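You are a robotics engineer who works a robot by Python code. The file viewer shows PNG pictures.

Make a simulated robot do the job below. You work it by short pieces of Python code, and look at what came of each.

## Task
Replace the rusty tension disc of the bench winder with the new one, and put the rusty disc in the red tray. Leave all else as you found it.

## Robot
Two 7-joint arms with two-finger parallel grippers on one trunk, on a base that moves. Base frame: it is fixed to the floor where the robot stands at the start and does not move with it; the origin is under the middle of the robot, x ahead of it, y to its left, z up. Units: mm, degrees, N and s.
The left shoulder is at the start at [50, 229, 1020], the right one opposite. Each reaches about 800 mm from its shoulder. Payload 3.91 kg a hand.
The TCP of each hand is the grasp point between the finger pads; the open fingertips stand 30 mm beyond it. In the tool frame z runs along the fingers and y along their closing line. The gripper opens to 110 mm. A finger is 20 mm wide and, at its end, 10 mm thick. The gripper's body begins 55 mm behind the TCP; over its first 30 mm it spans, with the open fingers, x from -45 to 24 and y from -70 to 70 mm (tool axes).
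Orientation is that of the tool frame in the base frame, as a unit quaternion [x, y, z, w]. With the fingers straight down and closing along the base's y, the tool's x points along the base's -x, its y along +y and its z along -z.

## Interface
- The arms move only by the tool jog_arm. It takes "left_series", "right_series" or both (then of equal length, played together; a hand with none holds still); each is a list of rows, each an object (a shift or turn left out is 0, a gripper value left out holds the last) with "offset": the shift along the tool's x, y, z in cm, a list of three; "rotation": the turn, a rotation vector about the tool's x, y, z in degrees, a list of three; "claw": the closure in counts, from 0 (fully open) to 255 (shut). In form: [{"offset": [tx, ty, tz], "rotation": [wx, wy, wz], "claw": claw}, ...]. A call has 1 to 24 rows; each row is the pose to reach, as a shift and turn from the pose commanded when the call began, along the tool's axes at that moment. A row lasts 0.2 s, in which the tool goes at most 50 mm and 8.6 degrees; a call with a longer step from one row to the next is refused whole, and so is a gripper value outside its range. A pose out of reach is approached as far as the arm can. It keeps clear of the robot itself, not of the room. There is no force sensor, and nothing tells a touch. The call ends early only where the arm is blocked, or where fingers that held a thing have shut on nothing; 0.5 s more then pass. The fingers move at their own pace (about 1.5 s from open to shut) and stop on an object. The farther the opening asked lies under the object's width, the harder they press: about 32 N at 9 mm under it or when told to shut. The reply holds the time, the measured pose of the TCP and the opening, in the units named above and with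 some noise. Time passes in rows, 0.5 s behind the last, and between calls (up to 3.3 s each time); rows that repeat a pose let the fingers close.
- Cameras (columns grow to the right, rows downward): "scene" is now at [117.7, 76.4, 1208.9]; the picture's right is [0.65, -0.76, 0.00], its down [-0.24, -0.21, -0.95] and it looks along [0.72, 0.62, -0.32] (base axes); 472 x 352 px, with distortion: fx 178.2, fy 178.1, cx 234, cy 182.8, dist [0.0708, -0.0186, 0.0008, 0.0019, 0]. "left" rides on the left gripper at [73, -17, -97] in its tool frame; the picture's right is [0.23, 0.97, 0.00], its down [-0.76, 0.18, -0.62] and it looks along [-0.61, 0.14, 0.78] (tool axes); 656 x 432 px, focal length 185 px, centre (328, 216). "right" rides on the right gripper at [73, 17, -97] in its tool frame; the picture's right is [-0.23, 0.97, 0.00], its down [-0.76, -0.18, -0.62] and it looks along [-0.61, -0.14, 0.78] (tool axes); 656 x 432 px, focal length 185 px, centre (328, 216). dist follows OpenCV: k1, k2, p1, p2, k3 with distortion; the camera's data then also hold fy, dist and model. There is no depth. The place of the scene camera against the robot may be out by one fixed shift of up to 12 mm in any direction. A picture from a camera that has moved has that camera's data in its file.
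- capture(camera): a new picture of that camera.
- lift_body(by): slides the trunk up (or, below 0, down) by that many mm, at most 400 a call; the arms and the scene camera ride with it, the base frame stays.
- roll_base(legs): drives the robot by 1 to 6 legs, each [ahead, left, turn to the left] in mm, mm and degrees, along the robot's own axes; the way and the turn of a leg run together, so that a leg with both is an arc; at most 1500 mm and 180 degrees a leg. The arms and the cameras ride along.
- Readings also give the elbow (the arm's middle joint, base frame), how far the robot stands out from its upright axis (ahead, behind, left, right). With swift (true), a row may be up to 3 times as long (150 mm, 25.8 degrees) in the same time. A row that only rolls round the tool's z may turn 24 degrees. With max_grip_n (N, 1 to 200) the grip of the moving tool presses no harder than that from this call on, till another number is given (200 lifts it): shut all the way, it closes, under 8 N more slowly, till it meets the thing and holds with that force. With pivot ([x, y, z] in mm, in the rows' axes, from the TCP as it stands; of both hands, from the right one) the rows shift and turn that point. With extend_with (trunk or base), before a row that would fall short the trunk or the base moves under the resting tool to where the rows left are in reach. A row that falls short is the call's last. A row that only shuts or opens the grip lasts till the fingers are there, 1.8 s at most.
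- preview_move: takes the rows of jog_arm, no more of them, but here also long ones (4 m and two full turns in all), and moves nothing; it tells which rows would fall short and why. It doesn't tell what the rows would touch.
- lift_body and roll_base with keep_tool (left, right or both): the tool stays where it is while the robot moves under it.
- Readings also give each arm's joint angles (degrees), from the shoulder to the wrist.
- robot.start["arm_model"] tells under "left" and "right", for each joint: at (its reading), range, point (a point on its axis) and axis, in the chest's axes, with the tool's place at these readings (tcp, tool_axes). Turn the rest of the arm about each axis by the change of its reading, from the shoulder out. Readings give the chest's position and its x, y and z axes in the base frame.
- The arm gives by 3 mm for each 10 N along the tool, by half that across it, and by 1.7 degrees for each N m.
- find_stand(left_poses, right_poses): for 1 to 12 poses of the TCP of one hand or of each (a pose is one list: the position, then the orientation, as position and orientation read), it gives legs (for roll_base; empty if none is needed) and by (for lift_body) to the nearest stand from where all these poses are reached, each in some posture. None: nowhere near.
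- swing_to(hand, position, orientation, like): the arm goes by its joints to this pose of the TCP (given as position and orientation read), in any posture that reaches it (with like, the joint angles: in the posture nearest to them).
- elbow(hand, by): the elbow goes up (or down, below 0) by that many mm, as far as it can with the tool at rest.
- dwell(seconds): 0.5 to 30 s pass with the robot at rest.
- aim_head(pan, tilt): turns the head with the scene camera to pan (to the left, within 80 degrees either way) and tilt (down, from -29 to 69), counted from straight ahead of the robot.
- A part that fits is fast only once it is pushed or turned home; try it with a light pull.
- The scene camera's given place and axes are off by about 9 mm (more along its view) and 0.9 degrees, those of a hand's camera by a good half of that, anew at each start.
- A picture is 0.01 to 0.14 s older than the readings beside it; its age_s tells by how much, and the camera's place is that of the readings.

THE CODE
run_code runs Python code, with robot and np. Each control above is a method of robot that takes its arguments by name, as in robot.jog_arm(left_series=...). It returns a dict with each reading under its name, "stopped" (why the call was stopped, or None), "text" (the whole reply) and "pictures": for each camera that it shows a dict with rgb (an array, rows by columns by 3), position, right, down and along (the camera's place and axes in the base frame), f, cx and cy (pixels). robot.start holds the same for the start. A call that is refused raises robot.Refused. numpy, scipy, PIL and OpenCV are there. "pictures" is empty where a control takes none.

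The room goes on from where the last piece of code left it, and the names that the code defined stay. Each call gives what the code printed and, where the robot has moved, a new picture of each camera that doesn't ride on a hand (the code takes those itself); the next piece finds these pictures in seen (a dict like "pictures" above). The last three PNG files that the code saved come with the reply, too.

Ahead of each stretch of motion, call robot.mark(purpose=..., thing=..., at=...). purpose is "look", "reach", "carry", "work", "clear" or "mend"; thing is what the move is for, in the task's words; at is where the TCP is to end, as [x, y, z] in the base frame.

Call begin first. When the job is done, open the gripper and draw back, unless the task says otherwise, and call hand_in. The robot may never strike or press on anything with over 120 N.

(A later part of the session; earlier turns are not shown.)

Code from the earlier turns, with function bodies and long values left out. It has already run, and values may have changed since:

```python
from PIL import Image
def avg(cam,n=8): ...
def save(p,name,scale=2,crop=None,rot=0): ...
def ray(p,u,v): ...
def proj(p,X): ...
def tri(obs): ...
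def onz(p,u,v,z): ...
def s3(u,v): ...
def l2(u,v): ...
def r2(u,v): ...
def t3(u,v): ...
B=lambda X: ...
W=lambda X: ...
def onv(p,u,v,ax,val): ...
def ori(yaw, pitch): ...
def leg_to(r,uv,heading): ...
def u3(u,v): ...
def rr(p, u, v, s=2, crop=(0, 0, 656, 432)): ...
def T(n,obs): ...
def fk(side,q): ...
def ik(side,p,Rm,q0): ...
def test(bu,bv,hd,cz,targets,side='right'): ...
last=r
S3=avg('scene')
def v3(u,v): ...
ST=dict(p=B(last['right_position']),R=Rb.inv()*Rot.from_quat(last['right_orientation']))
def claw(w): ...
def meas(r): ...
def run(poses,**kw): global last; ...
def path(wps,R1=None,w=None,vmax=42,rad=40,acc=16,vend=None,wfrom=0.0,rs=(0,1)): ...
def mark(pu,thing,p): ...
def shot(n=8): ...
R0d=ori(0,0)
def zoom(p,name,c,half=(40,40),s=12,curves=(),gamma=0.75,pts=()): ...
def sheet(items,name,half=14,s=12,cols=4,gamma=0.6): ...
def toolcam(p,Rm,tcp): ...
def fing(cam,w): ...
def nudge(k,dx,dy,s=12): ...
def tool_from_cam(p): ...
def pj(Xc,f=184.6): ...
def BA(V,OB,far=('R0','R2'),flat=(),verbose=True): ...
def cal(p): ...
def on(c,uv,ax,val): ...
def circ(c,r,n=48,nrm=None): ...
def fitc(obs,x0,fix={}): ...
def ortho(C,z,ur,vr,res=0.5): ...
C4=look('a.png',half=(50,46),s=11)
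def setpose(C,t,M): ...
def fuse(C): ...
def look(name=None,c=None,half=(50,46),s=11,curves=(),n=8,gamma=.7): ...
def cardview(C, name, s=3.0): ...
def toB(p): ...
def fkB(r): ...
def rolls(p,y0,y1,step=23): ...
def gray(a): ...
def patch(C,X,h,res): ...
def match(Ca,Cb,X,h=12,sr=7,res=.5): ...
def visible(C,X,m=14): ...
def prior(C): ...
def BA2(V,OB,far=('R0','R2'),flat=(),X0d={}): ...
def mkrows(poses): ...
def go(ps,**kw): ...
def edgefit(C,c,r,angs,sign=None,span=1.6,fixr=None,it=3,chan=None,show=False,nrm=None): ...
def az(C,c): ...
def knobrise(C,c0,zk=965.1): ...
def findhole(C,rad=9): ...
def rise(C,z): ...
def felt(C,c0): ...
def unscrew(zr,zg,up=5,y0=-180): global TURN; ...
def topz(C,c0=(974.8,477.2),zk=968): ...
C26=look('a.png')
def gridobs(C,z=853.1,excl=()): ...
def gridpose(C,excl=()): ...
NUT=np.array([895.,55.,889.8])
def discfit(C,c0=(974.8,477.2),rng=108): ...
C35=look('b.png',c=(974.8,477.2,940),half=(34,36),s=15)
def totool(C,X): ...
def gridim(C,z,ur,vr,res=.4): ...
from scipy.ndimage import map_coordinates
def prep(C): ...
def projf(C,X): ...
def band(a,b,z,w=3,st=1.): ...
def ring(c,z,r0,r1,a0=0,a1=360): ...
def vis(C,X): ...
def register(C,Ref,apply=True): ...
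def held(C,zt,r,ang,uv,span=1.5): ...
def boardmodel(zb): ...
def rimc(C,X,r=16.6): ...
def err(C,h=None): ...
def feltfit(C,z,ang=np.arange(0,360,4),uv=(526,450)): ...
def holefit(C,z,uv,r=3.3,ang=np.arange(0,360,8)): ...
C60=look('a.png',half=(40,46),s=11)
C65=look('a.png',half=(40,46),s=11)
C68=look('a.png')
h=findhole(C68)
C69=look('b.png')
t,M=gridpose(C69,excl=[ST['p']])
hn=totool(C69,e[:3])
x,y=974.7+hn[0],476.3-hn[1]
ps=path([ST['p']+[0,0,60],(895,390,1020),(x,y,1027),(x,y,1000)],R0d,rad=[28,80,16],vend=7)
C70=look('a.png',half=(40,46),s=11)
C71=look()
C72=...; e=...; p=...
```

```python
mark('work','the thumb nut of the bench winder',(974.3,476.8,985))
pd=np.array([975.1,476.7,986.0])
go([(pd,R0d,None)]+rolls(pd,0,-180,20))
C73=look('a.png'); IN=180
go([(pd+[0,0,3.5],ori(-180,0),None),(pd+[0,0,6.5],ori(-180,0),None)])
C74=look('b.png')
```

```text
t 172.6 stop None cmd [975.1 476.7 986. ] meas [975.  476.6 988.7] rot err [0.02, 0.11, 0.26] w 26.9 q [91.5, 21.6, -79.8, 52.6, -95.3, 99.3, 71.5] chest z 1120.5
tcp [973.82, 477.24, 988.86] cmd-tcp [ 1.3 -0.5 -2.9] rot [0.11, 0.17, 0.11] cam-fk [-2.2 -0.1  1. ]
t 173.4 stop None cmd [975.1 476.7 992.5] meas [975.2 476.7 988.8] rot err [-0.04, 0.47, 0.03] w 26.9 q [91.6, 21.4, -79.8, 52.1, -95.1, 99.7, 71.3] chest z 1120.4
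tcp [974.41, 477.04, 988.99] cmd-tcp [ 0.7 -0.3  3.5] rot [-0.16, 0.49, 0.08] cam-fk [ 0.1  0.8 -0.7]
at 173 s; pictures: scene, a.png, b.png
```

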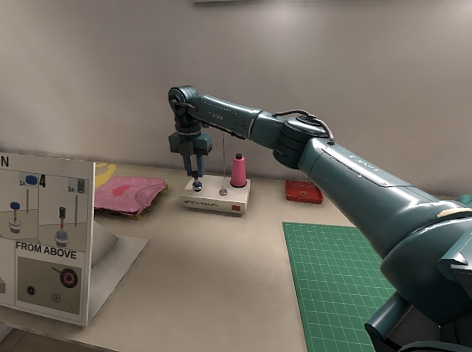

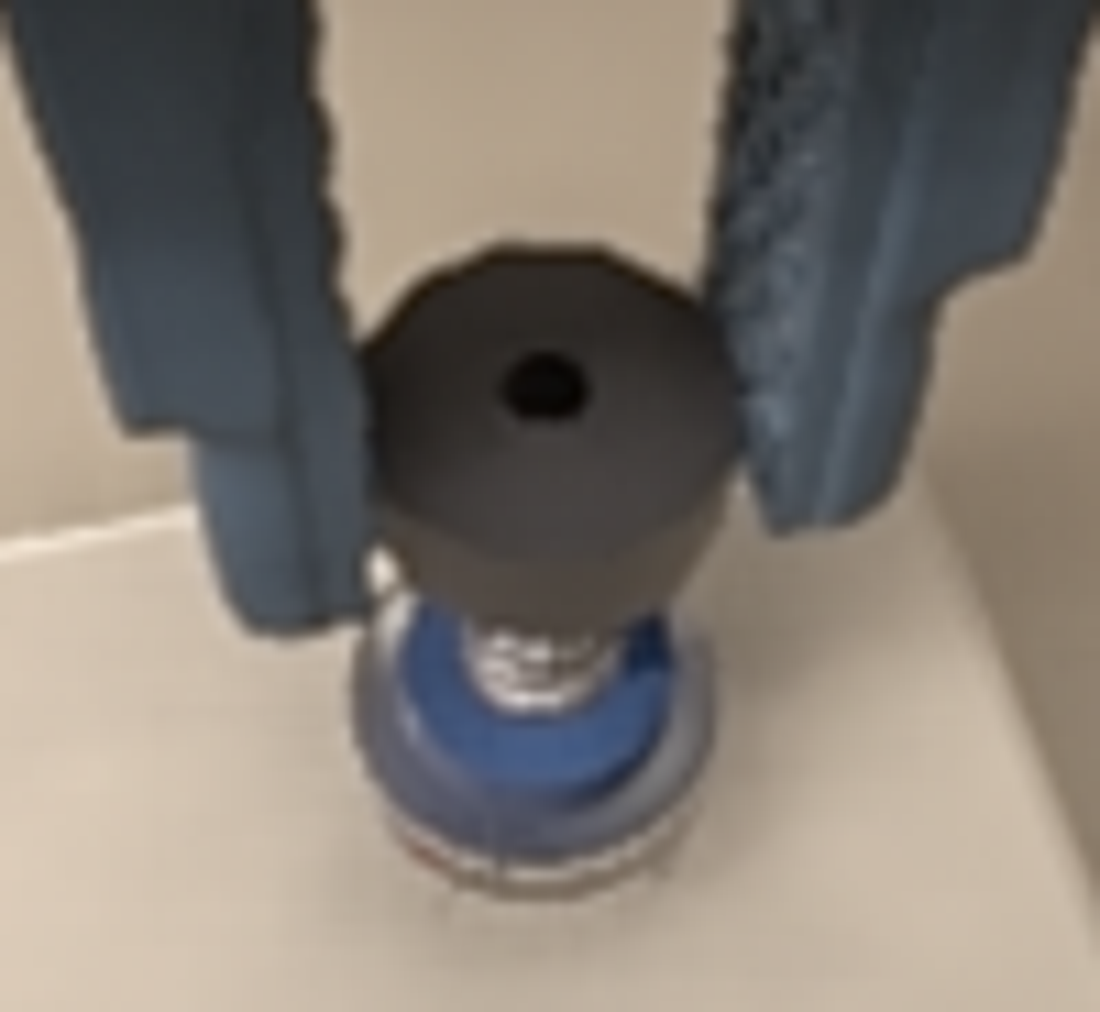

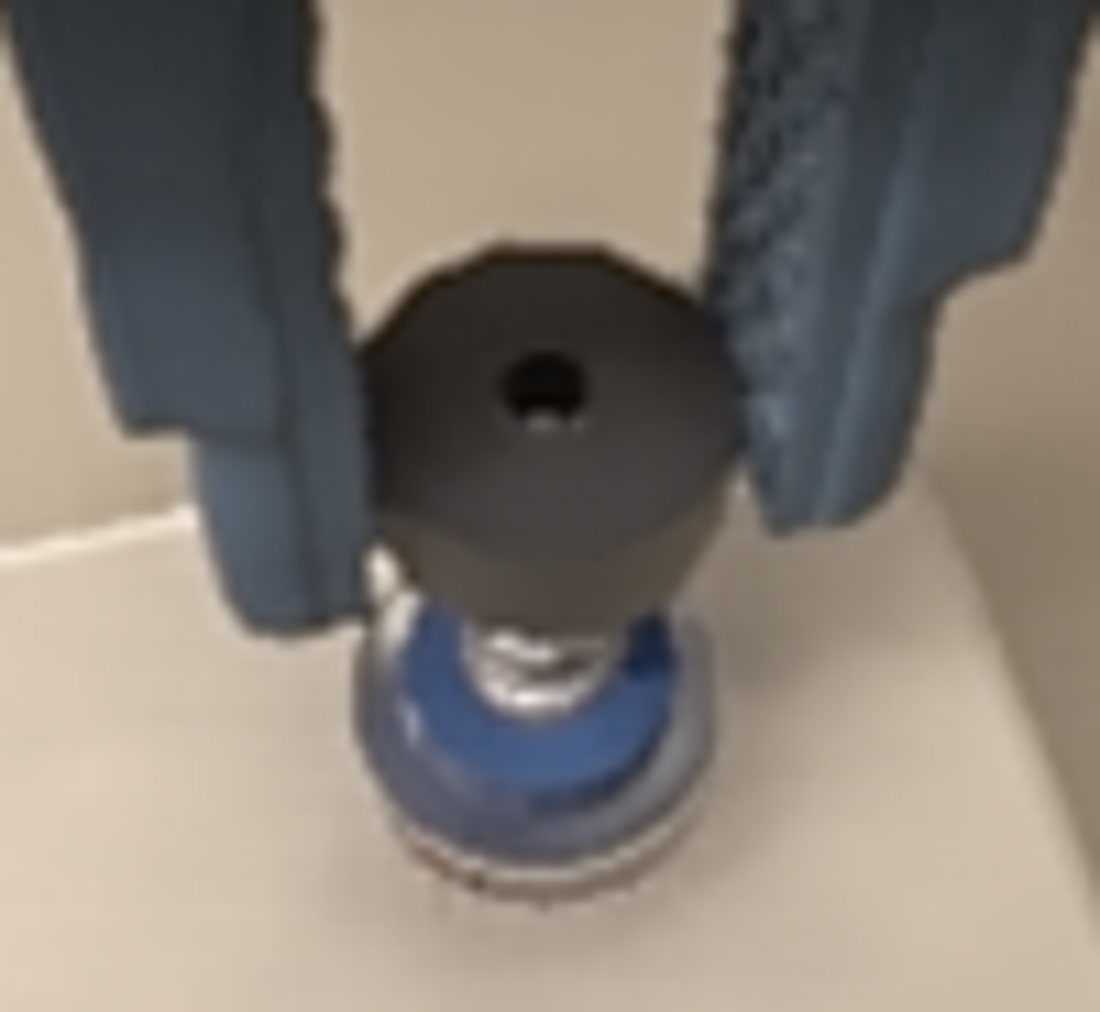

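```python
def wcheck(C,Ref):
    out=[]
    for X,h in (((968.7,387,908),20),((938,310,900),14)):
        Y,sc=match(Ref,C,np.array(X,float),h=h,sr=12); out.append((None if Y is None else np.round((Y-X)[:2],1).tolist(),round(float(sc),2)))
    print('winder shift',out); return out
def screw(y1=-180,grip=16,y0=60,names=('a.png','b.png'),step=22):
    global IN
    ya=np.degrees((ST['R']*R0d.inv()).as_rotvec()[2]); ya=ya-360 if ya>90 else ya
    zn=989.3-IN/360; pr=np.array([975.0,476.6,zn])
    go([(pr,ST['R'],None),(pr,ST['R'],38)]+rolls(pr,ya,y0)+[(pr,ori(y0,0),None),(pr,ori(y0,0),0)],max_grip_n=grip)
    Ca=look(names[0]); pd=pr-[0,0,1.8]
    go([(pd,ori(y0,0),None)]+rolls(pd,y0,y1,step)); IN+=y0-y1
    Cb=look(names[1]); print('IN',IN)
    return Ca,Cb
SS=[]
for i in range(3):
    SS.append(screw()); o=wcheck(SS[-1][1],C73)
    if o[0][0] is None or np.linalg.norm(o[0][0])>2.5: break
```

```text
t 177.8 stop None cmd [975.  476.6 988.8] meas [973.8 477.6 988.8] rot err [0.15, -0.07, 0.2] w 27.5 q [93.1, 21.7, -83.2, 52.5, -92.4, 97.9, -168.6] chest z 1120.5
tcp [973.95, 477.71, 989.42] cmd-tcp [ 1.1 -1.1 -0.6] rot [0.15, 0.13, 0.35] cam-fk [-0.6 -0.8 -0.9]
t 180.7 stop None cmd [975.  476.6 987. ] meas [973.1 476.8 988.9] rot err [0.02, 0.11, 0.37] w 27.5 q [91.7, 21.6, -80.3, 52.8, -94.9, 99.2, 71.5] chest z 1120.7
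tcp [972.84, 477.29, 988.7] cmd-tcp [ 2.2 -0.7 -1.7] rot [0.0, 0.1, 0.36] cam-fk [-1.3 -0.8  0.5]
IN 420
winder shift [([0.2, 0.1], 0.98), ([0.0, 0.1], 1.0)]
t 185.2 stop None cmd [975.  476.6 988.1] meas [975.  478.7 988.2] rot err [-0.21, -0.08, 0.04] w 27.5 q [93.2, 21.4, -83.6, 52.1, -92.4, 97.8, -168.6] chest z 1119.0
tcp [974.39, 478.75, 989.07] cmd-tcp [ 0.6 -2.2 -0.9] rot [-0.08, -0.04, 0.23] cam-fk [-0.8  0.1  0.7]
t 188.2 stop None cmd [975.  476.6 986.3] meas [971.6 476.3 986.3] rot err [-0.11, 0.02, -0.08] w 27.5 q [91.8, 21.6, -80.8, 52.8, -94.7, 99.1, 72.0] chest z 1119.0
tcp [972.9, 477.19, 987.47] cmd-tcp [ 2.1 -0.6 -1.1] rot [-0.26, 0.07, -0.08] cam-fk [-1.   0.6  0.7]
IN 660
winder shift [([0.3, -0.1], 0.98), ([0.2, -0.3], 1.0)]
t 192.6 stop None cmd [975.  476.6 987.5] meas [973.9 476.2 988. ] rot err [0.02, 0.26, 0.36] w 27.5 q [93.0, 21.8, -83.5, 52.4, -92.1, 97.7, -168.8] chest z 1119.0
tcp [974.24, 477.15, 987.64] cmd-tcp [ 0.8 -0.5 -0.2] rot [0.12, 0.3, 0.38] cam-fk [-1.3  0.3  0.3]
t 195.6 stop None cmd [975.  476.6 985.7] meas [974.2 476.6 986.6] rot err [-0.11, 0.02, 0.26] w 27.5 q [91.8, 21.6, -80.9, 52.7, -94.6, 98.9, 71.4] chest z 1119.0
tcp [973.77, 477.24, 987.0] cmd-tcp [ 1.2 -0.6 -1.3] rot [-0.14, 0.05, 0.41] cam-fk [-0.2 -0.2  0.5]
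IN 900
winder shift [([0.3, -0.2], 0.99), ([0.4, -0.4], 1.0)]
at 196 s; pictures: scene, a.png, b.png
```

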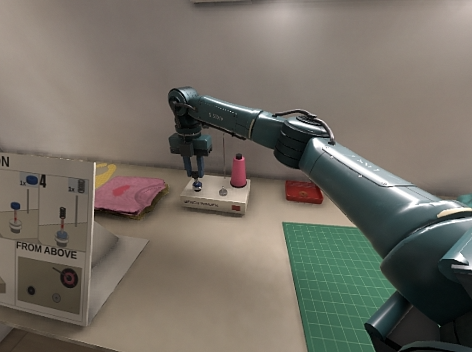

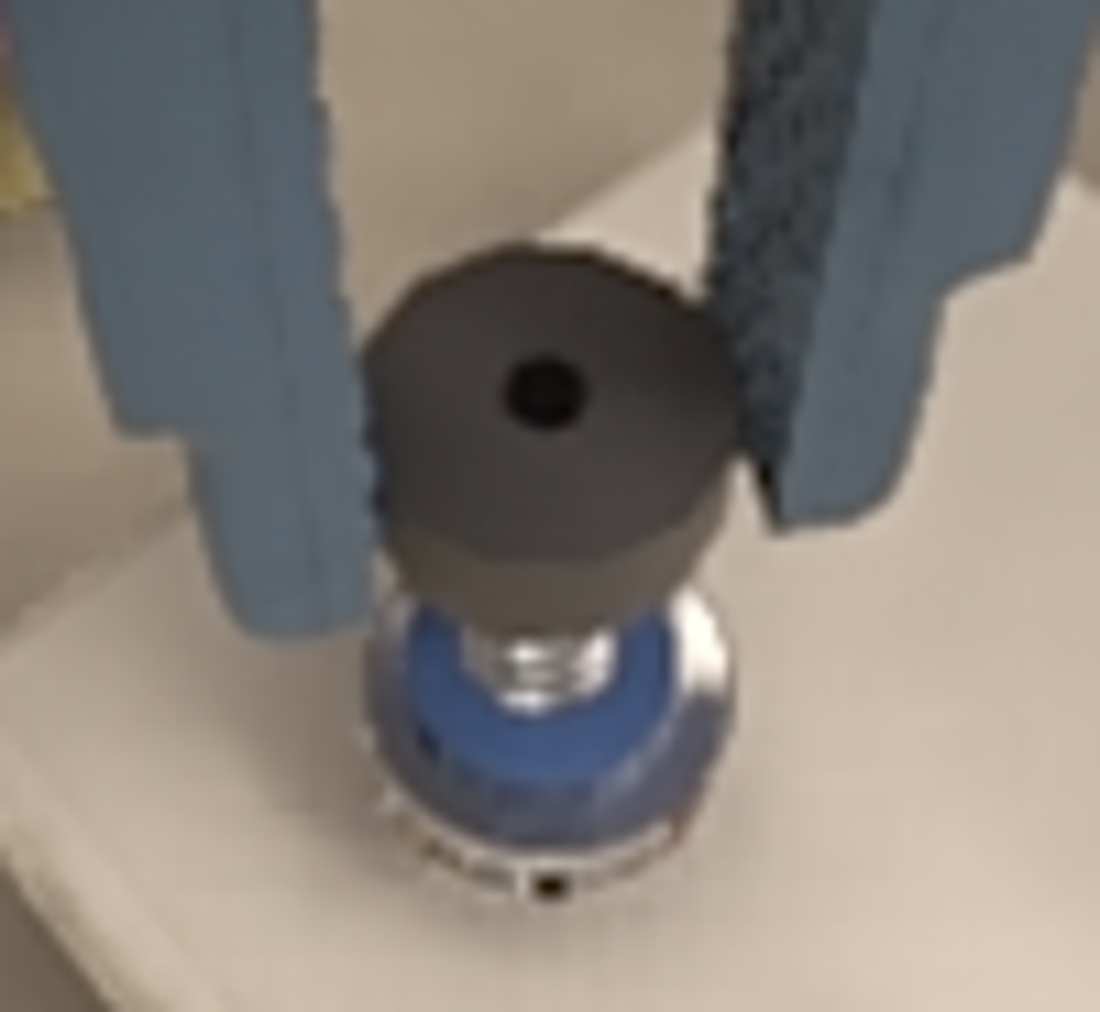

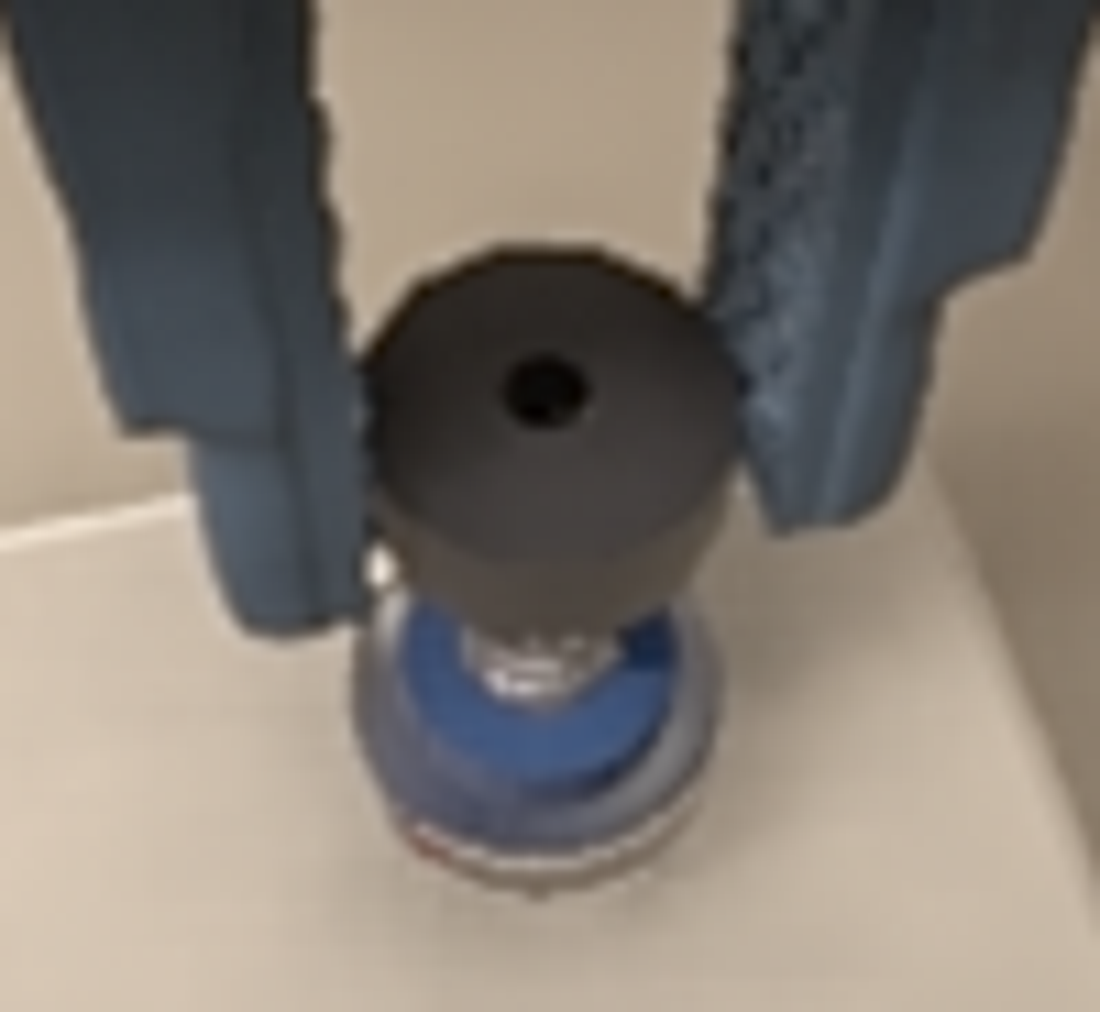

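```python
def nutang(C):
    # phase of the 12-gon in tool axes from its far outline
    zt=C['tcp'][2]-19.8; a0=az(C,C['tcp']); k=edgefit(C,on(C,findhole(C),2,zt),13.4,a0+np.arange(125,236,3),chan=[0,1,0],span=2.2,fixr=13.4)
    an=np.radians(a0+np.arange(126,235,1.)); ts=np.arange(12,15,.05)
    Q=k[:3]+np.stack([np.cos(an),np.sin(an),0*an],1)[:,None]*ts[None,:,None]; uv=projf(C,Q.reshape(-1,3))
    g=map_coordinates(np.asarray(C['rgb'],'f4')[...,1],[uv[:,1],uv[:,0]],order=3).reshape(len(an),-1)
    r_=15-3*((g-g[:,:1])/(g[:,-1:]-g[:,:1])).mean(1); x=an-np.radians(a0)
    A=np.stack([np.cos(12*x),np.sin(12*x),x*0+1,x,x*x],1); c=np.linalg.lstsq(A,r_,rcond=None)[0]
    return round(float(np.degrees(np.arctan2(c[1],c[0]))/12),1)
print([(nutang(a),nutang(b)) for a,b in SS])
for i in range(2):
    SS.append(screw()); o=wcheck(SS[-1][1],C73); a,b=nutang(SS[-1][0]),nutang(SS[-1][1]); print('nut phase',a,b)
    if o[0][0] is None or np.linalg.norm(o[0][0])>2.5 or abs(a-b)>3: break
```

```text
[(-14.6, -13.7), (-12.9, -13.5), (-14.5, -12.1)]
t 200.1 stop None cmd [975.  476.6 986.8] meas [974.  477.7 988.6] rot err [0.0, 0.0, 0.2] w 27.5 q [93.2, 21.6, -83.7, 52.4, -92.2, 97.6, -168.6] chest z 1119.0
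tcp [974.08, 478.16, 988.45] cmd-tcp [ 0.9 -1.6 -1.6] rot [0.07, 0.04, 0.34] cam-fk [-0.8 -0.9 -0.5]
t 203.1 stop None cmd [975.  476.6 985. ] meas [972.8 476.7 987.6] rot err [0.05, 0.34, 0.37] w 27.5 q [91.8, 21.6, -80.8, 52.5, -94.3, 98.9, 71.3] chest z 1119.9
tcp [973.36, 477.45, 987.28] cmd-tcp [ 1.6 -0.9 -2.3] rot [0.01, 0.39, 0.38] cam-fk [-0.6  0.   0.1]
IN 1140
winder shift [([0.5, 0.1], 0.98), ([0.3, 0.2], 0.99)]
nut phase 13.8 -11.8
at 203 s; pictures: scene, a.png, b.png
```

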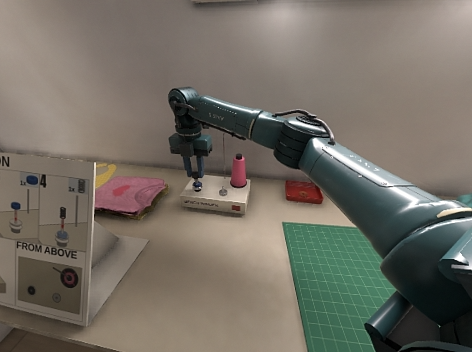

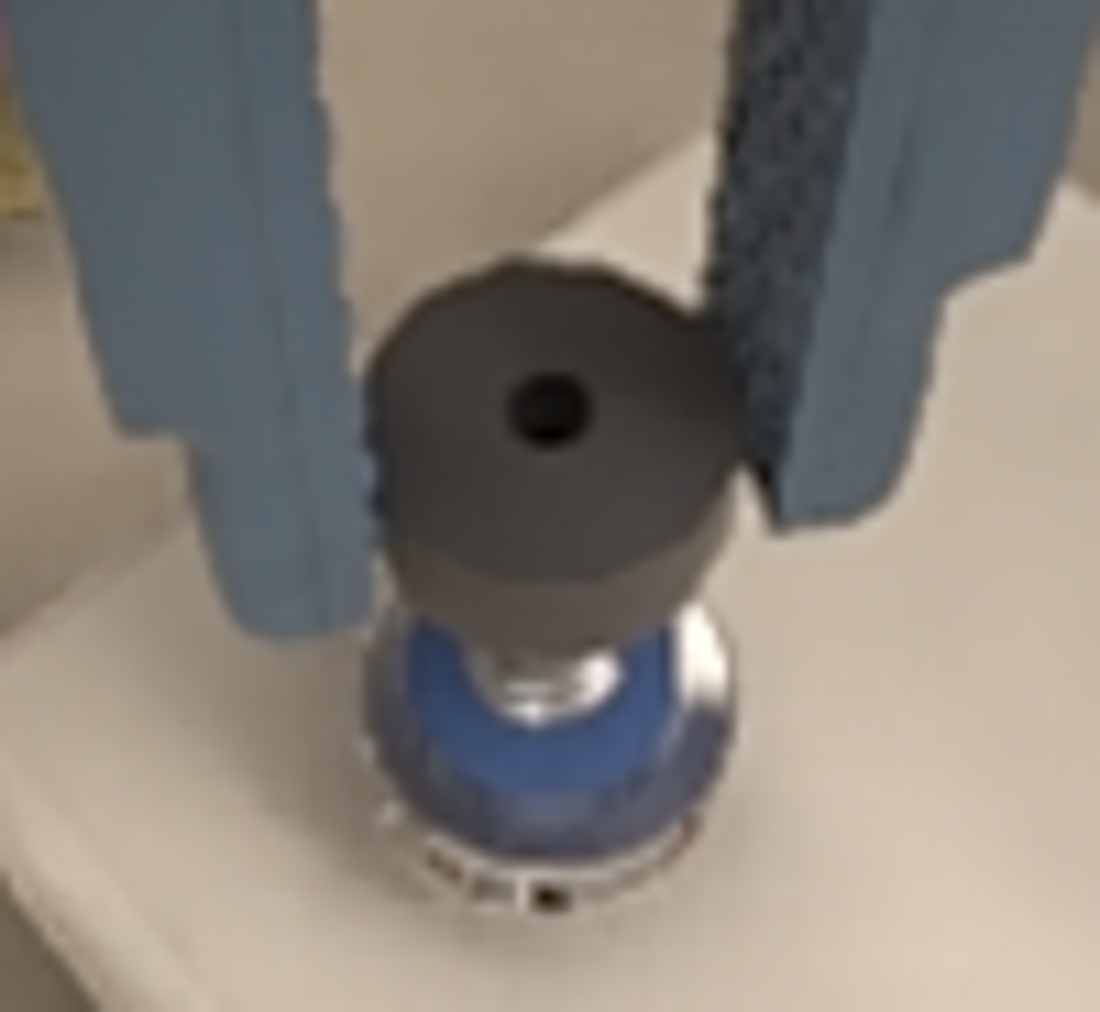

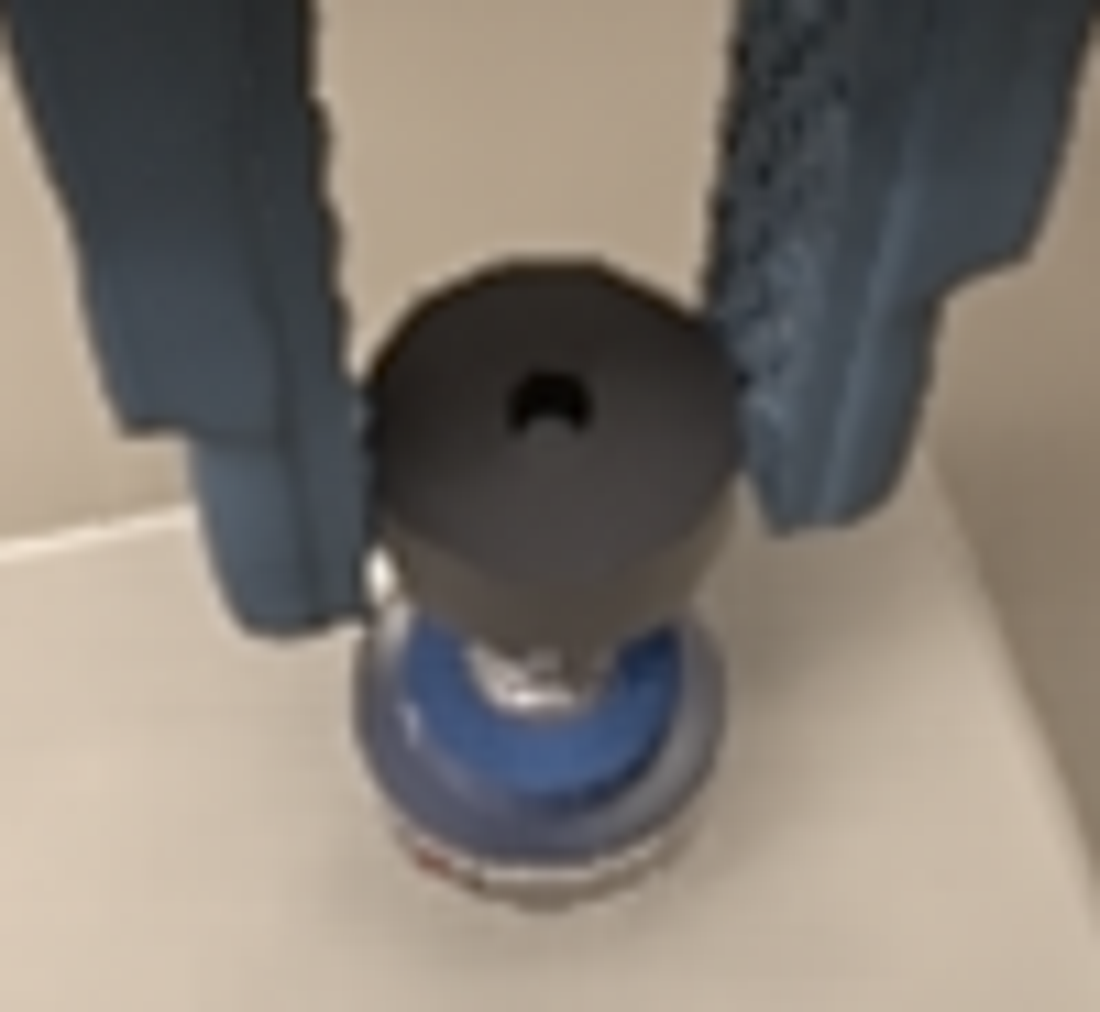

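```python
SS.append(screw()); o=wcheck(SS[-1][1],C73); print('nut phase',nutang(SS[-1][0]),nutang(SS[-1][1]))
```

```text
t 207.5 stop None cmd [975.  476.6 986.1] meas [974.1 478.  985.5] rot err [0.15, -0.07, 0.2] w 27.5 q [92.9, 21.7, -83.7, 52.4, -92.1, 97.4, -168.7] chest z 1119.9
tcp [974.24, 478.19, 985.86] cmd-tcp [ 0.8 -1.6  0.3] rot [0.15, 0.23, 0.35] cam-fk [-0.4  0.3  0.7]
t 210.6 stop None cmd [975.  476.6 984.3] meas [974.  476.1 985.4] rot err [0.02, 0.11, -0.21] w 27.5 q [91.6, 21.8, -81.0, 52.9, -94.5, 98.7, 72.0] chest z 1119.9
tcp [973.16, 476.68, 985.22] cmd-tcp [ 1.8 -0.1 -0.9] rot [-0.13, 0.19, -0.16] cam-fk [-2.6  0.5  1.8]
IN 1380
winder shift [([-0.3, -0.7], 0.98), ([-0.6, -0.9], 1.0)]
nut phase -13.9 -14.0
at 211 s; pictures: scene, a.png, b.png
```

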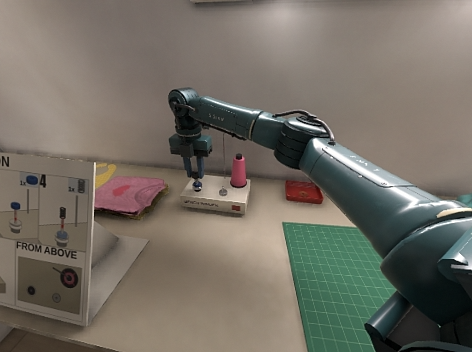

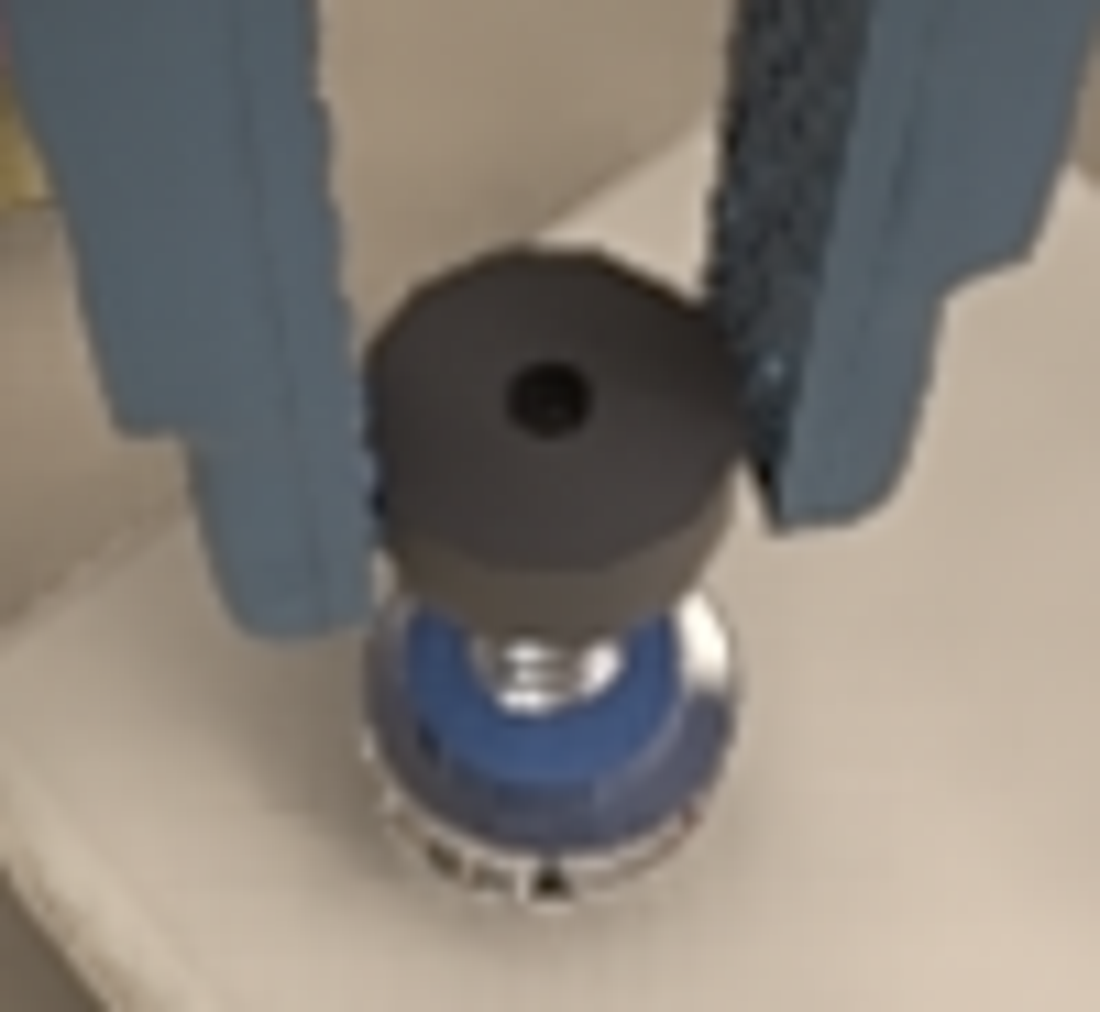

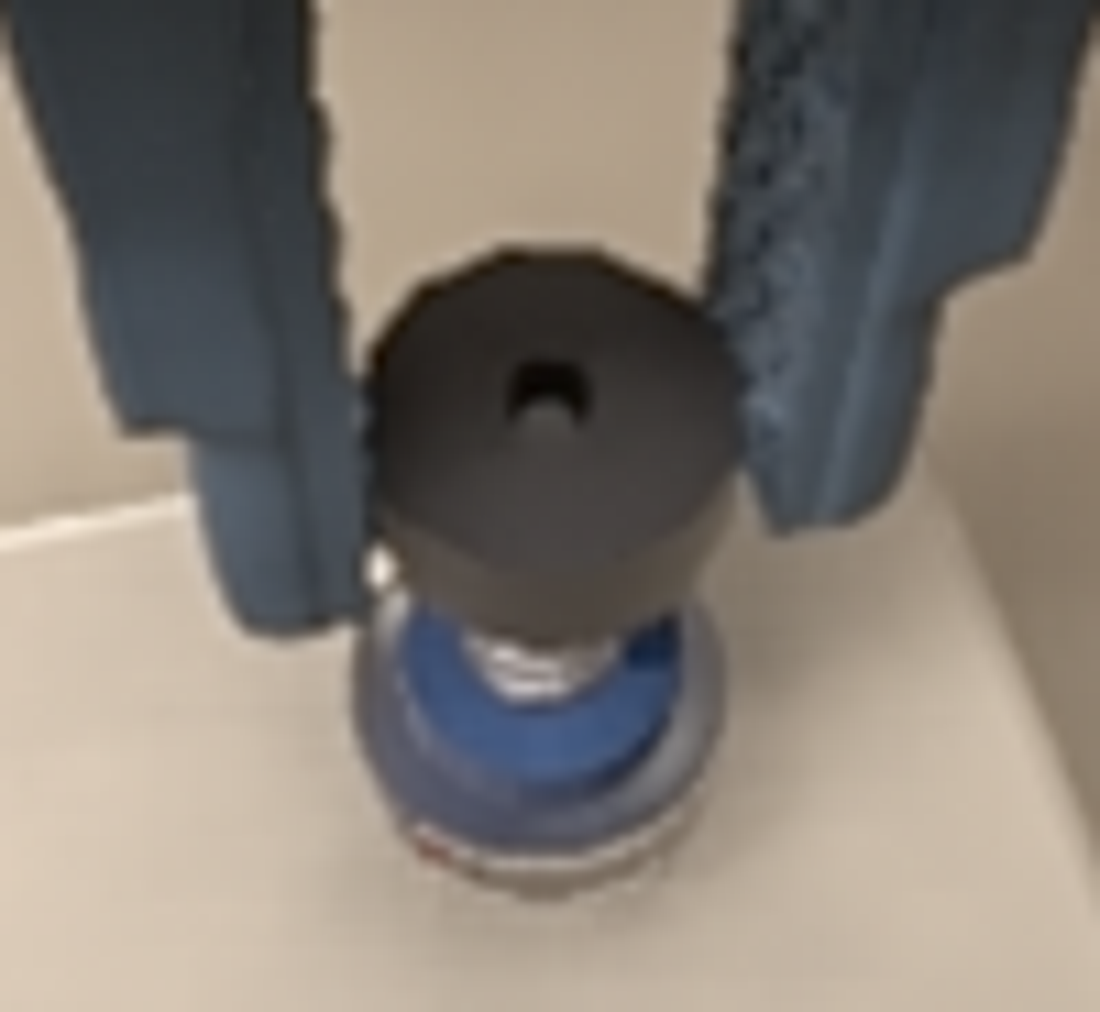

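```python
Ca,Cb=screw(y1=-15,step=15); print('nut phase',nutang(Ca),nutang(Cb)); wcheck(Cb,C72)
register(Cb,C60)
```

```text
t 214.9 stop None cmd [975.  476.6 985.5] meas [974.8 477.8 985.5] rot err [0.11, 0.04, 0.2] w 27.5 q [92.9, 21.6, -83.9, 52.2, -92.2, 97.3, -168.6] chest z 1119.9
tcp [974.95, 478.57, 984.94] cmd-tcp [ 0.1 -2.   0.5] rot [0.06, 0.1, 0.14] cam-fk [-0.8  1.6  0.3]
t 216.7 stop None cmd [975.  476.6 983.7] meas [974.2 476.5 985.3] rot err [-0.28, -0.16, 0.17] w 27.4 q [92.6, 21.7, -83.3, 52.5, -92.9, 97.7, -93.5] chest z 1119.9
tcp [974.71, 477.05, 984.65] cmd-tcp [ 0.3 -0.5 -1. ] rot [-0.2, -0.09, 0.19] cam-fk [-1.1  0.1  0.4]
IN 1455
nut phase -14.9 -6.6
winder shift [([-1.0, 0.0], 0.95), ([-1.6, 0.5], 0.99)]
reg 7342 tcp [974.24, 476.4, 984.89] d [-0.47, -0.65, 0.24, 2.3, -3.21, 9.74] res 0.29
at 217 s; pictures: scene, a.png, b.png
```

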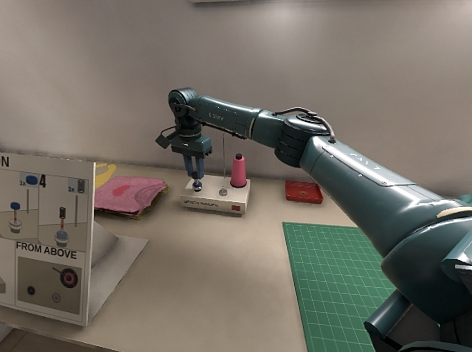

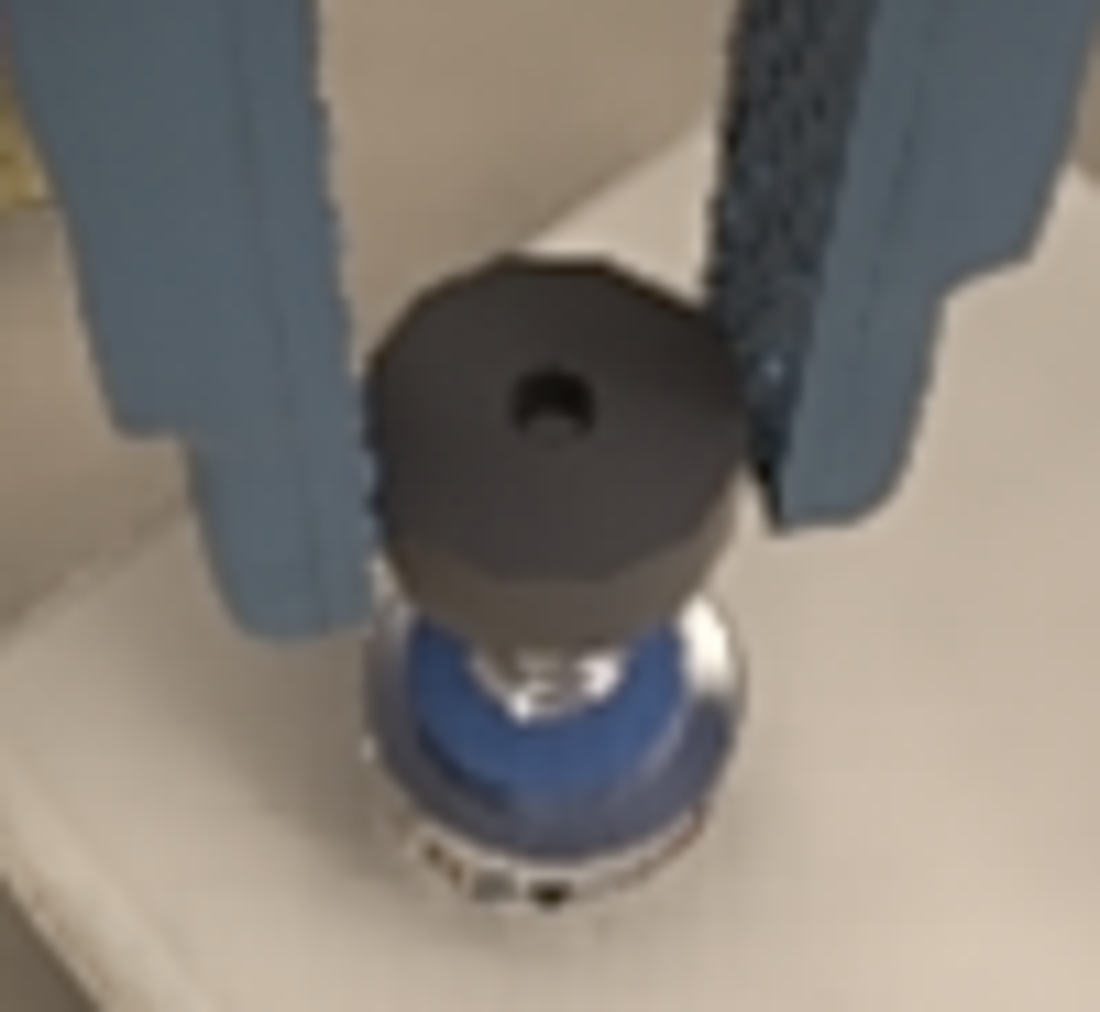

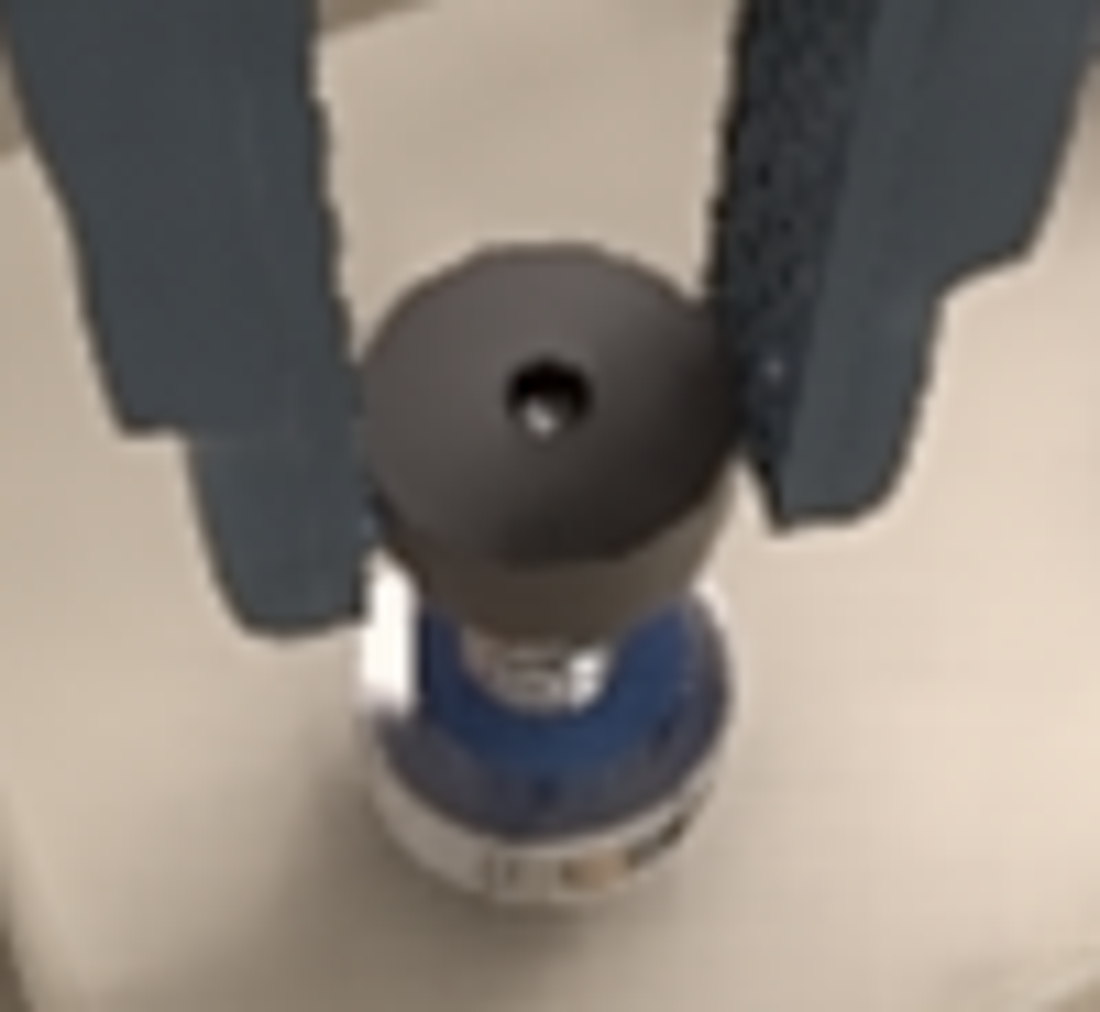

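```python
Cc=Cb; p=ST['p'].copy()
go([(p,ori(y,0),None) for y in (-20,-26,-30)])
C75=look('a.png'); print('nut phase',nutang(Cc),nutang(C75)); wcheck(C75,C72)
go([(p+[0,0,2.5],ori(-30,0),None),(p+[0,0,4.5],ori(-30,0),None)])
C76=look('b.png')
im=np.vstack([ortho(C,901,(900,1100),(200,660)) for C in(C4,C72,C76)]); Image.fromarray(np.clip(im,0,255).astype('uint8')).save('c.png')
```

```text
t 217.9 stop None cmd [975.  476.6 983.7] meas [974.4 477.2 984.9] rot err [0.15, 0.06, 0.36] w 26.5 q [92.5, 22.1, -83.0, 53.1, -92.9, 97.6, -78.4] chest z 1119.9
tcp [974.18, 476.47, 984.83] cmd-tcp [ 0.8  0.1 -1.2] rot [0.09, 0.02, 0.26] cam-fk [-2.  -0.1 -0.4]
nut phase -9.1 8.6
winder shift [([-0.6, -1.2], 0.52), ([-0.5, -1.4], 0.98)]
t 218.6 stop None cmd [975.  476.6 988.2] meas [974.5 477.2 985. ] rot err [0.09, 0.21, 0.14] w 26.5 q [92.5, 22.0, -83.0, 53.0, -92.8, 97.7, -78.2] chest z 1119.2
tcp [973.75, 476.72, 985.28] cmd-tcp [ 1.3 -0.1  2.9] rot [0.03, 0.15, 0.1] cam-fk [-1.5 -0.1  1.2]
at 219 s; pictures: scene, a.png, b.png, c.png
```

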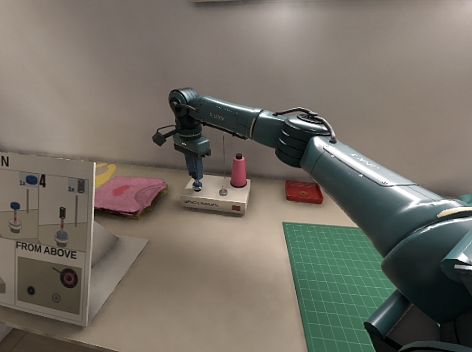

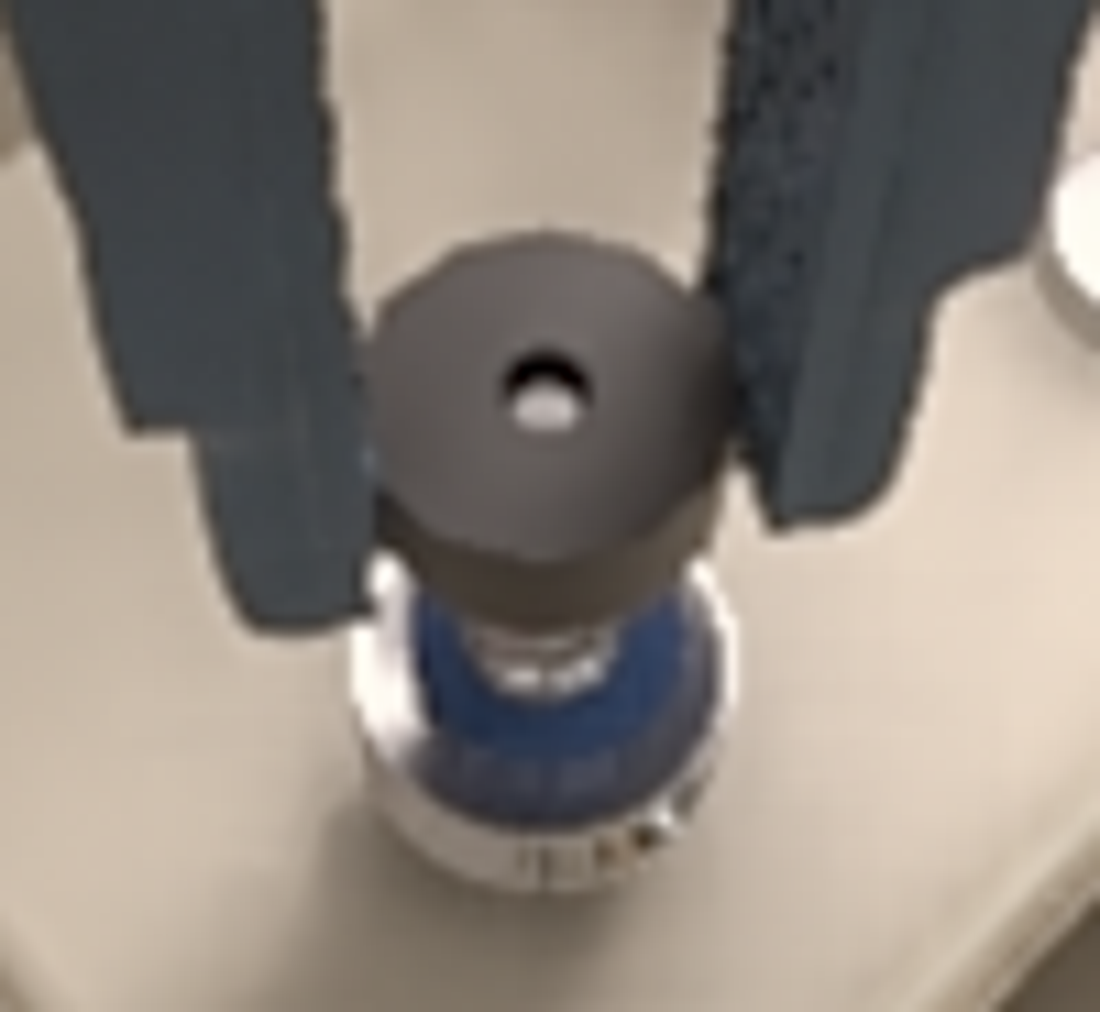

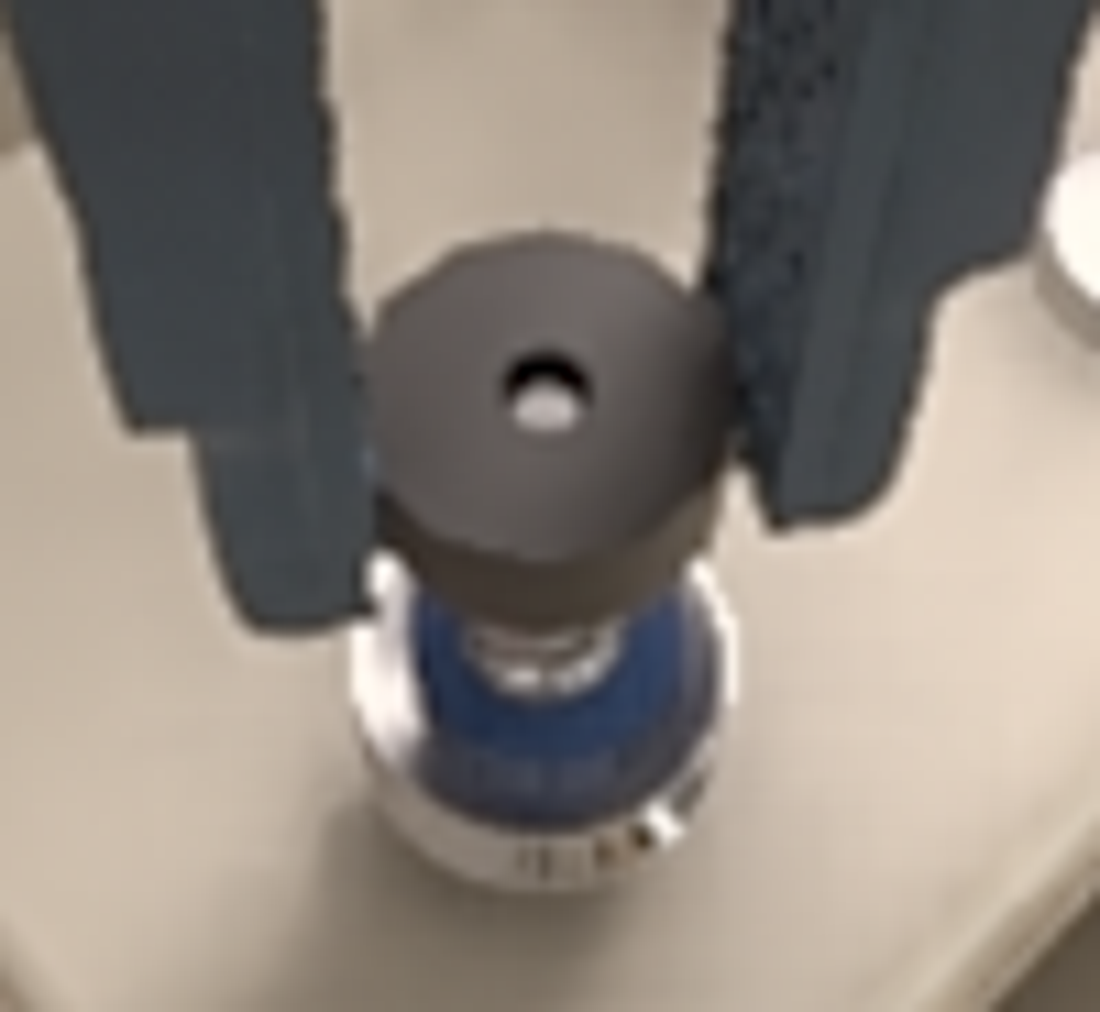

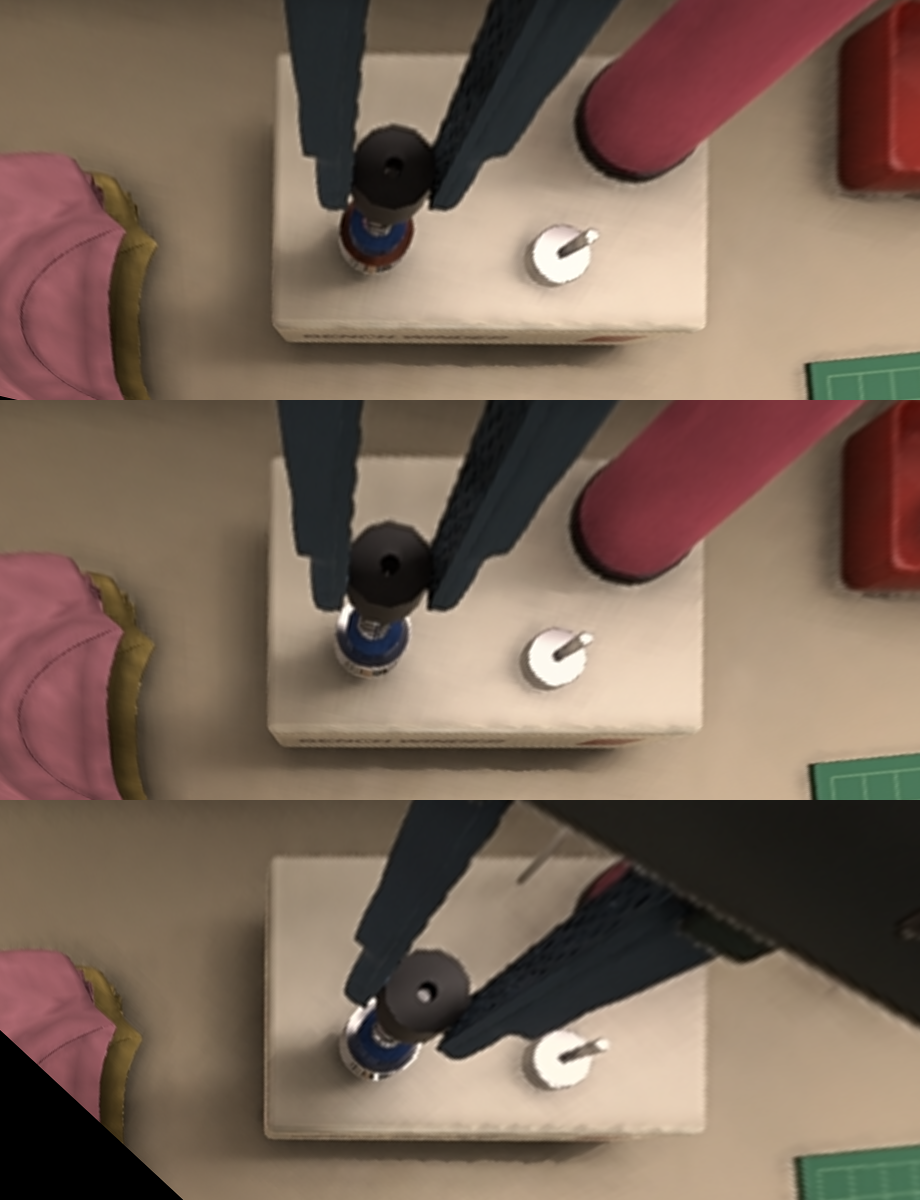

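```python
END=np.array([885,450,1070.])
mark('clear','the thumb nut of the bench winder',END)
p=np.array([974.7,476.6,985.2])
go([(p,ori(-30,0),None),(p,ori(-30,0),42)],max_grip_n=200)
ps=path([(974.7,476.6,1030),END],R0d,w=110,wfrom=.3,rad=25,rs=(.15,1)); go(ps)
C77=look('a.png',c=(974.3,476.8,938),half=(26,30),s=17); save(C77,'b.png',2,rot=180)
S9=avg('scene')
save({'rgb':np.vstack([S3['rgb'][120:250,70:350],S9['rgb'][120:250,70:350]])},'c.png',5)
```

```text
t 219.3 stop None cmd [974.7 476.6 985.2] meas [975.3 476.3 986.4] rot err [0.09, 0.21, 0.02] w 41.6 q [92.6, 21.8, -83.0, 52.4, -92.8, 97.8, -78.6] chest z 1119.4
t 221.2 stop None cmd [ 885.  450. 1070.] meas [ 884.4  450.7 1070.4] rot err [0.0, 0.0, -0.1] w 109.4 q [104.2, 28.8, -86.5, 77.1, -79.9, 102.7, -89.2] chest z 1119.1
tcp [884.54, 451.87, 1070.23] cmd-tcp [ 0.5 -1.9 -0.2] rot [0.02, 0.11, -0.04] cam-fk [0.4 0.  0.5]
at 221 s; pictures: scene, a.png, b.png, c.png
```

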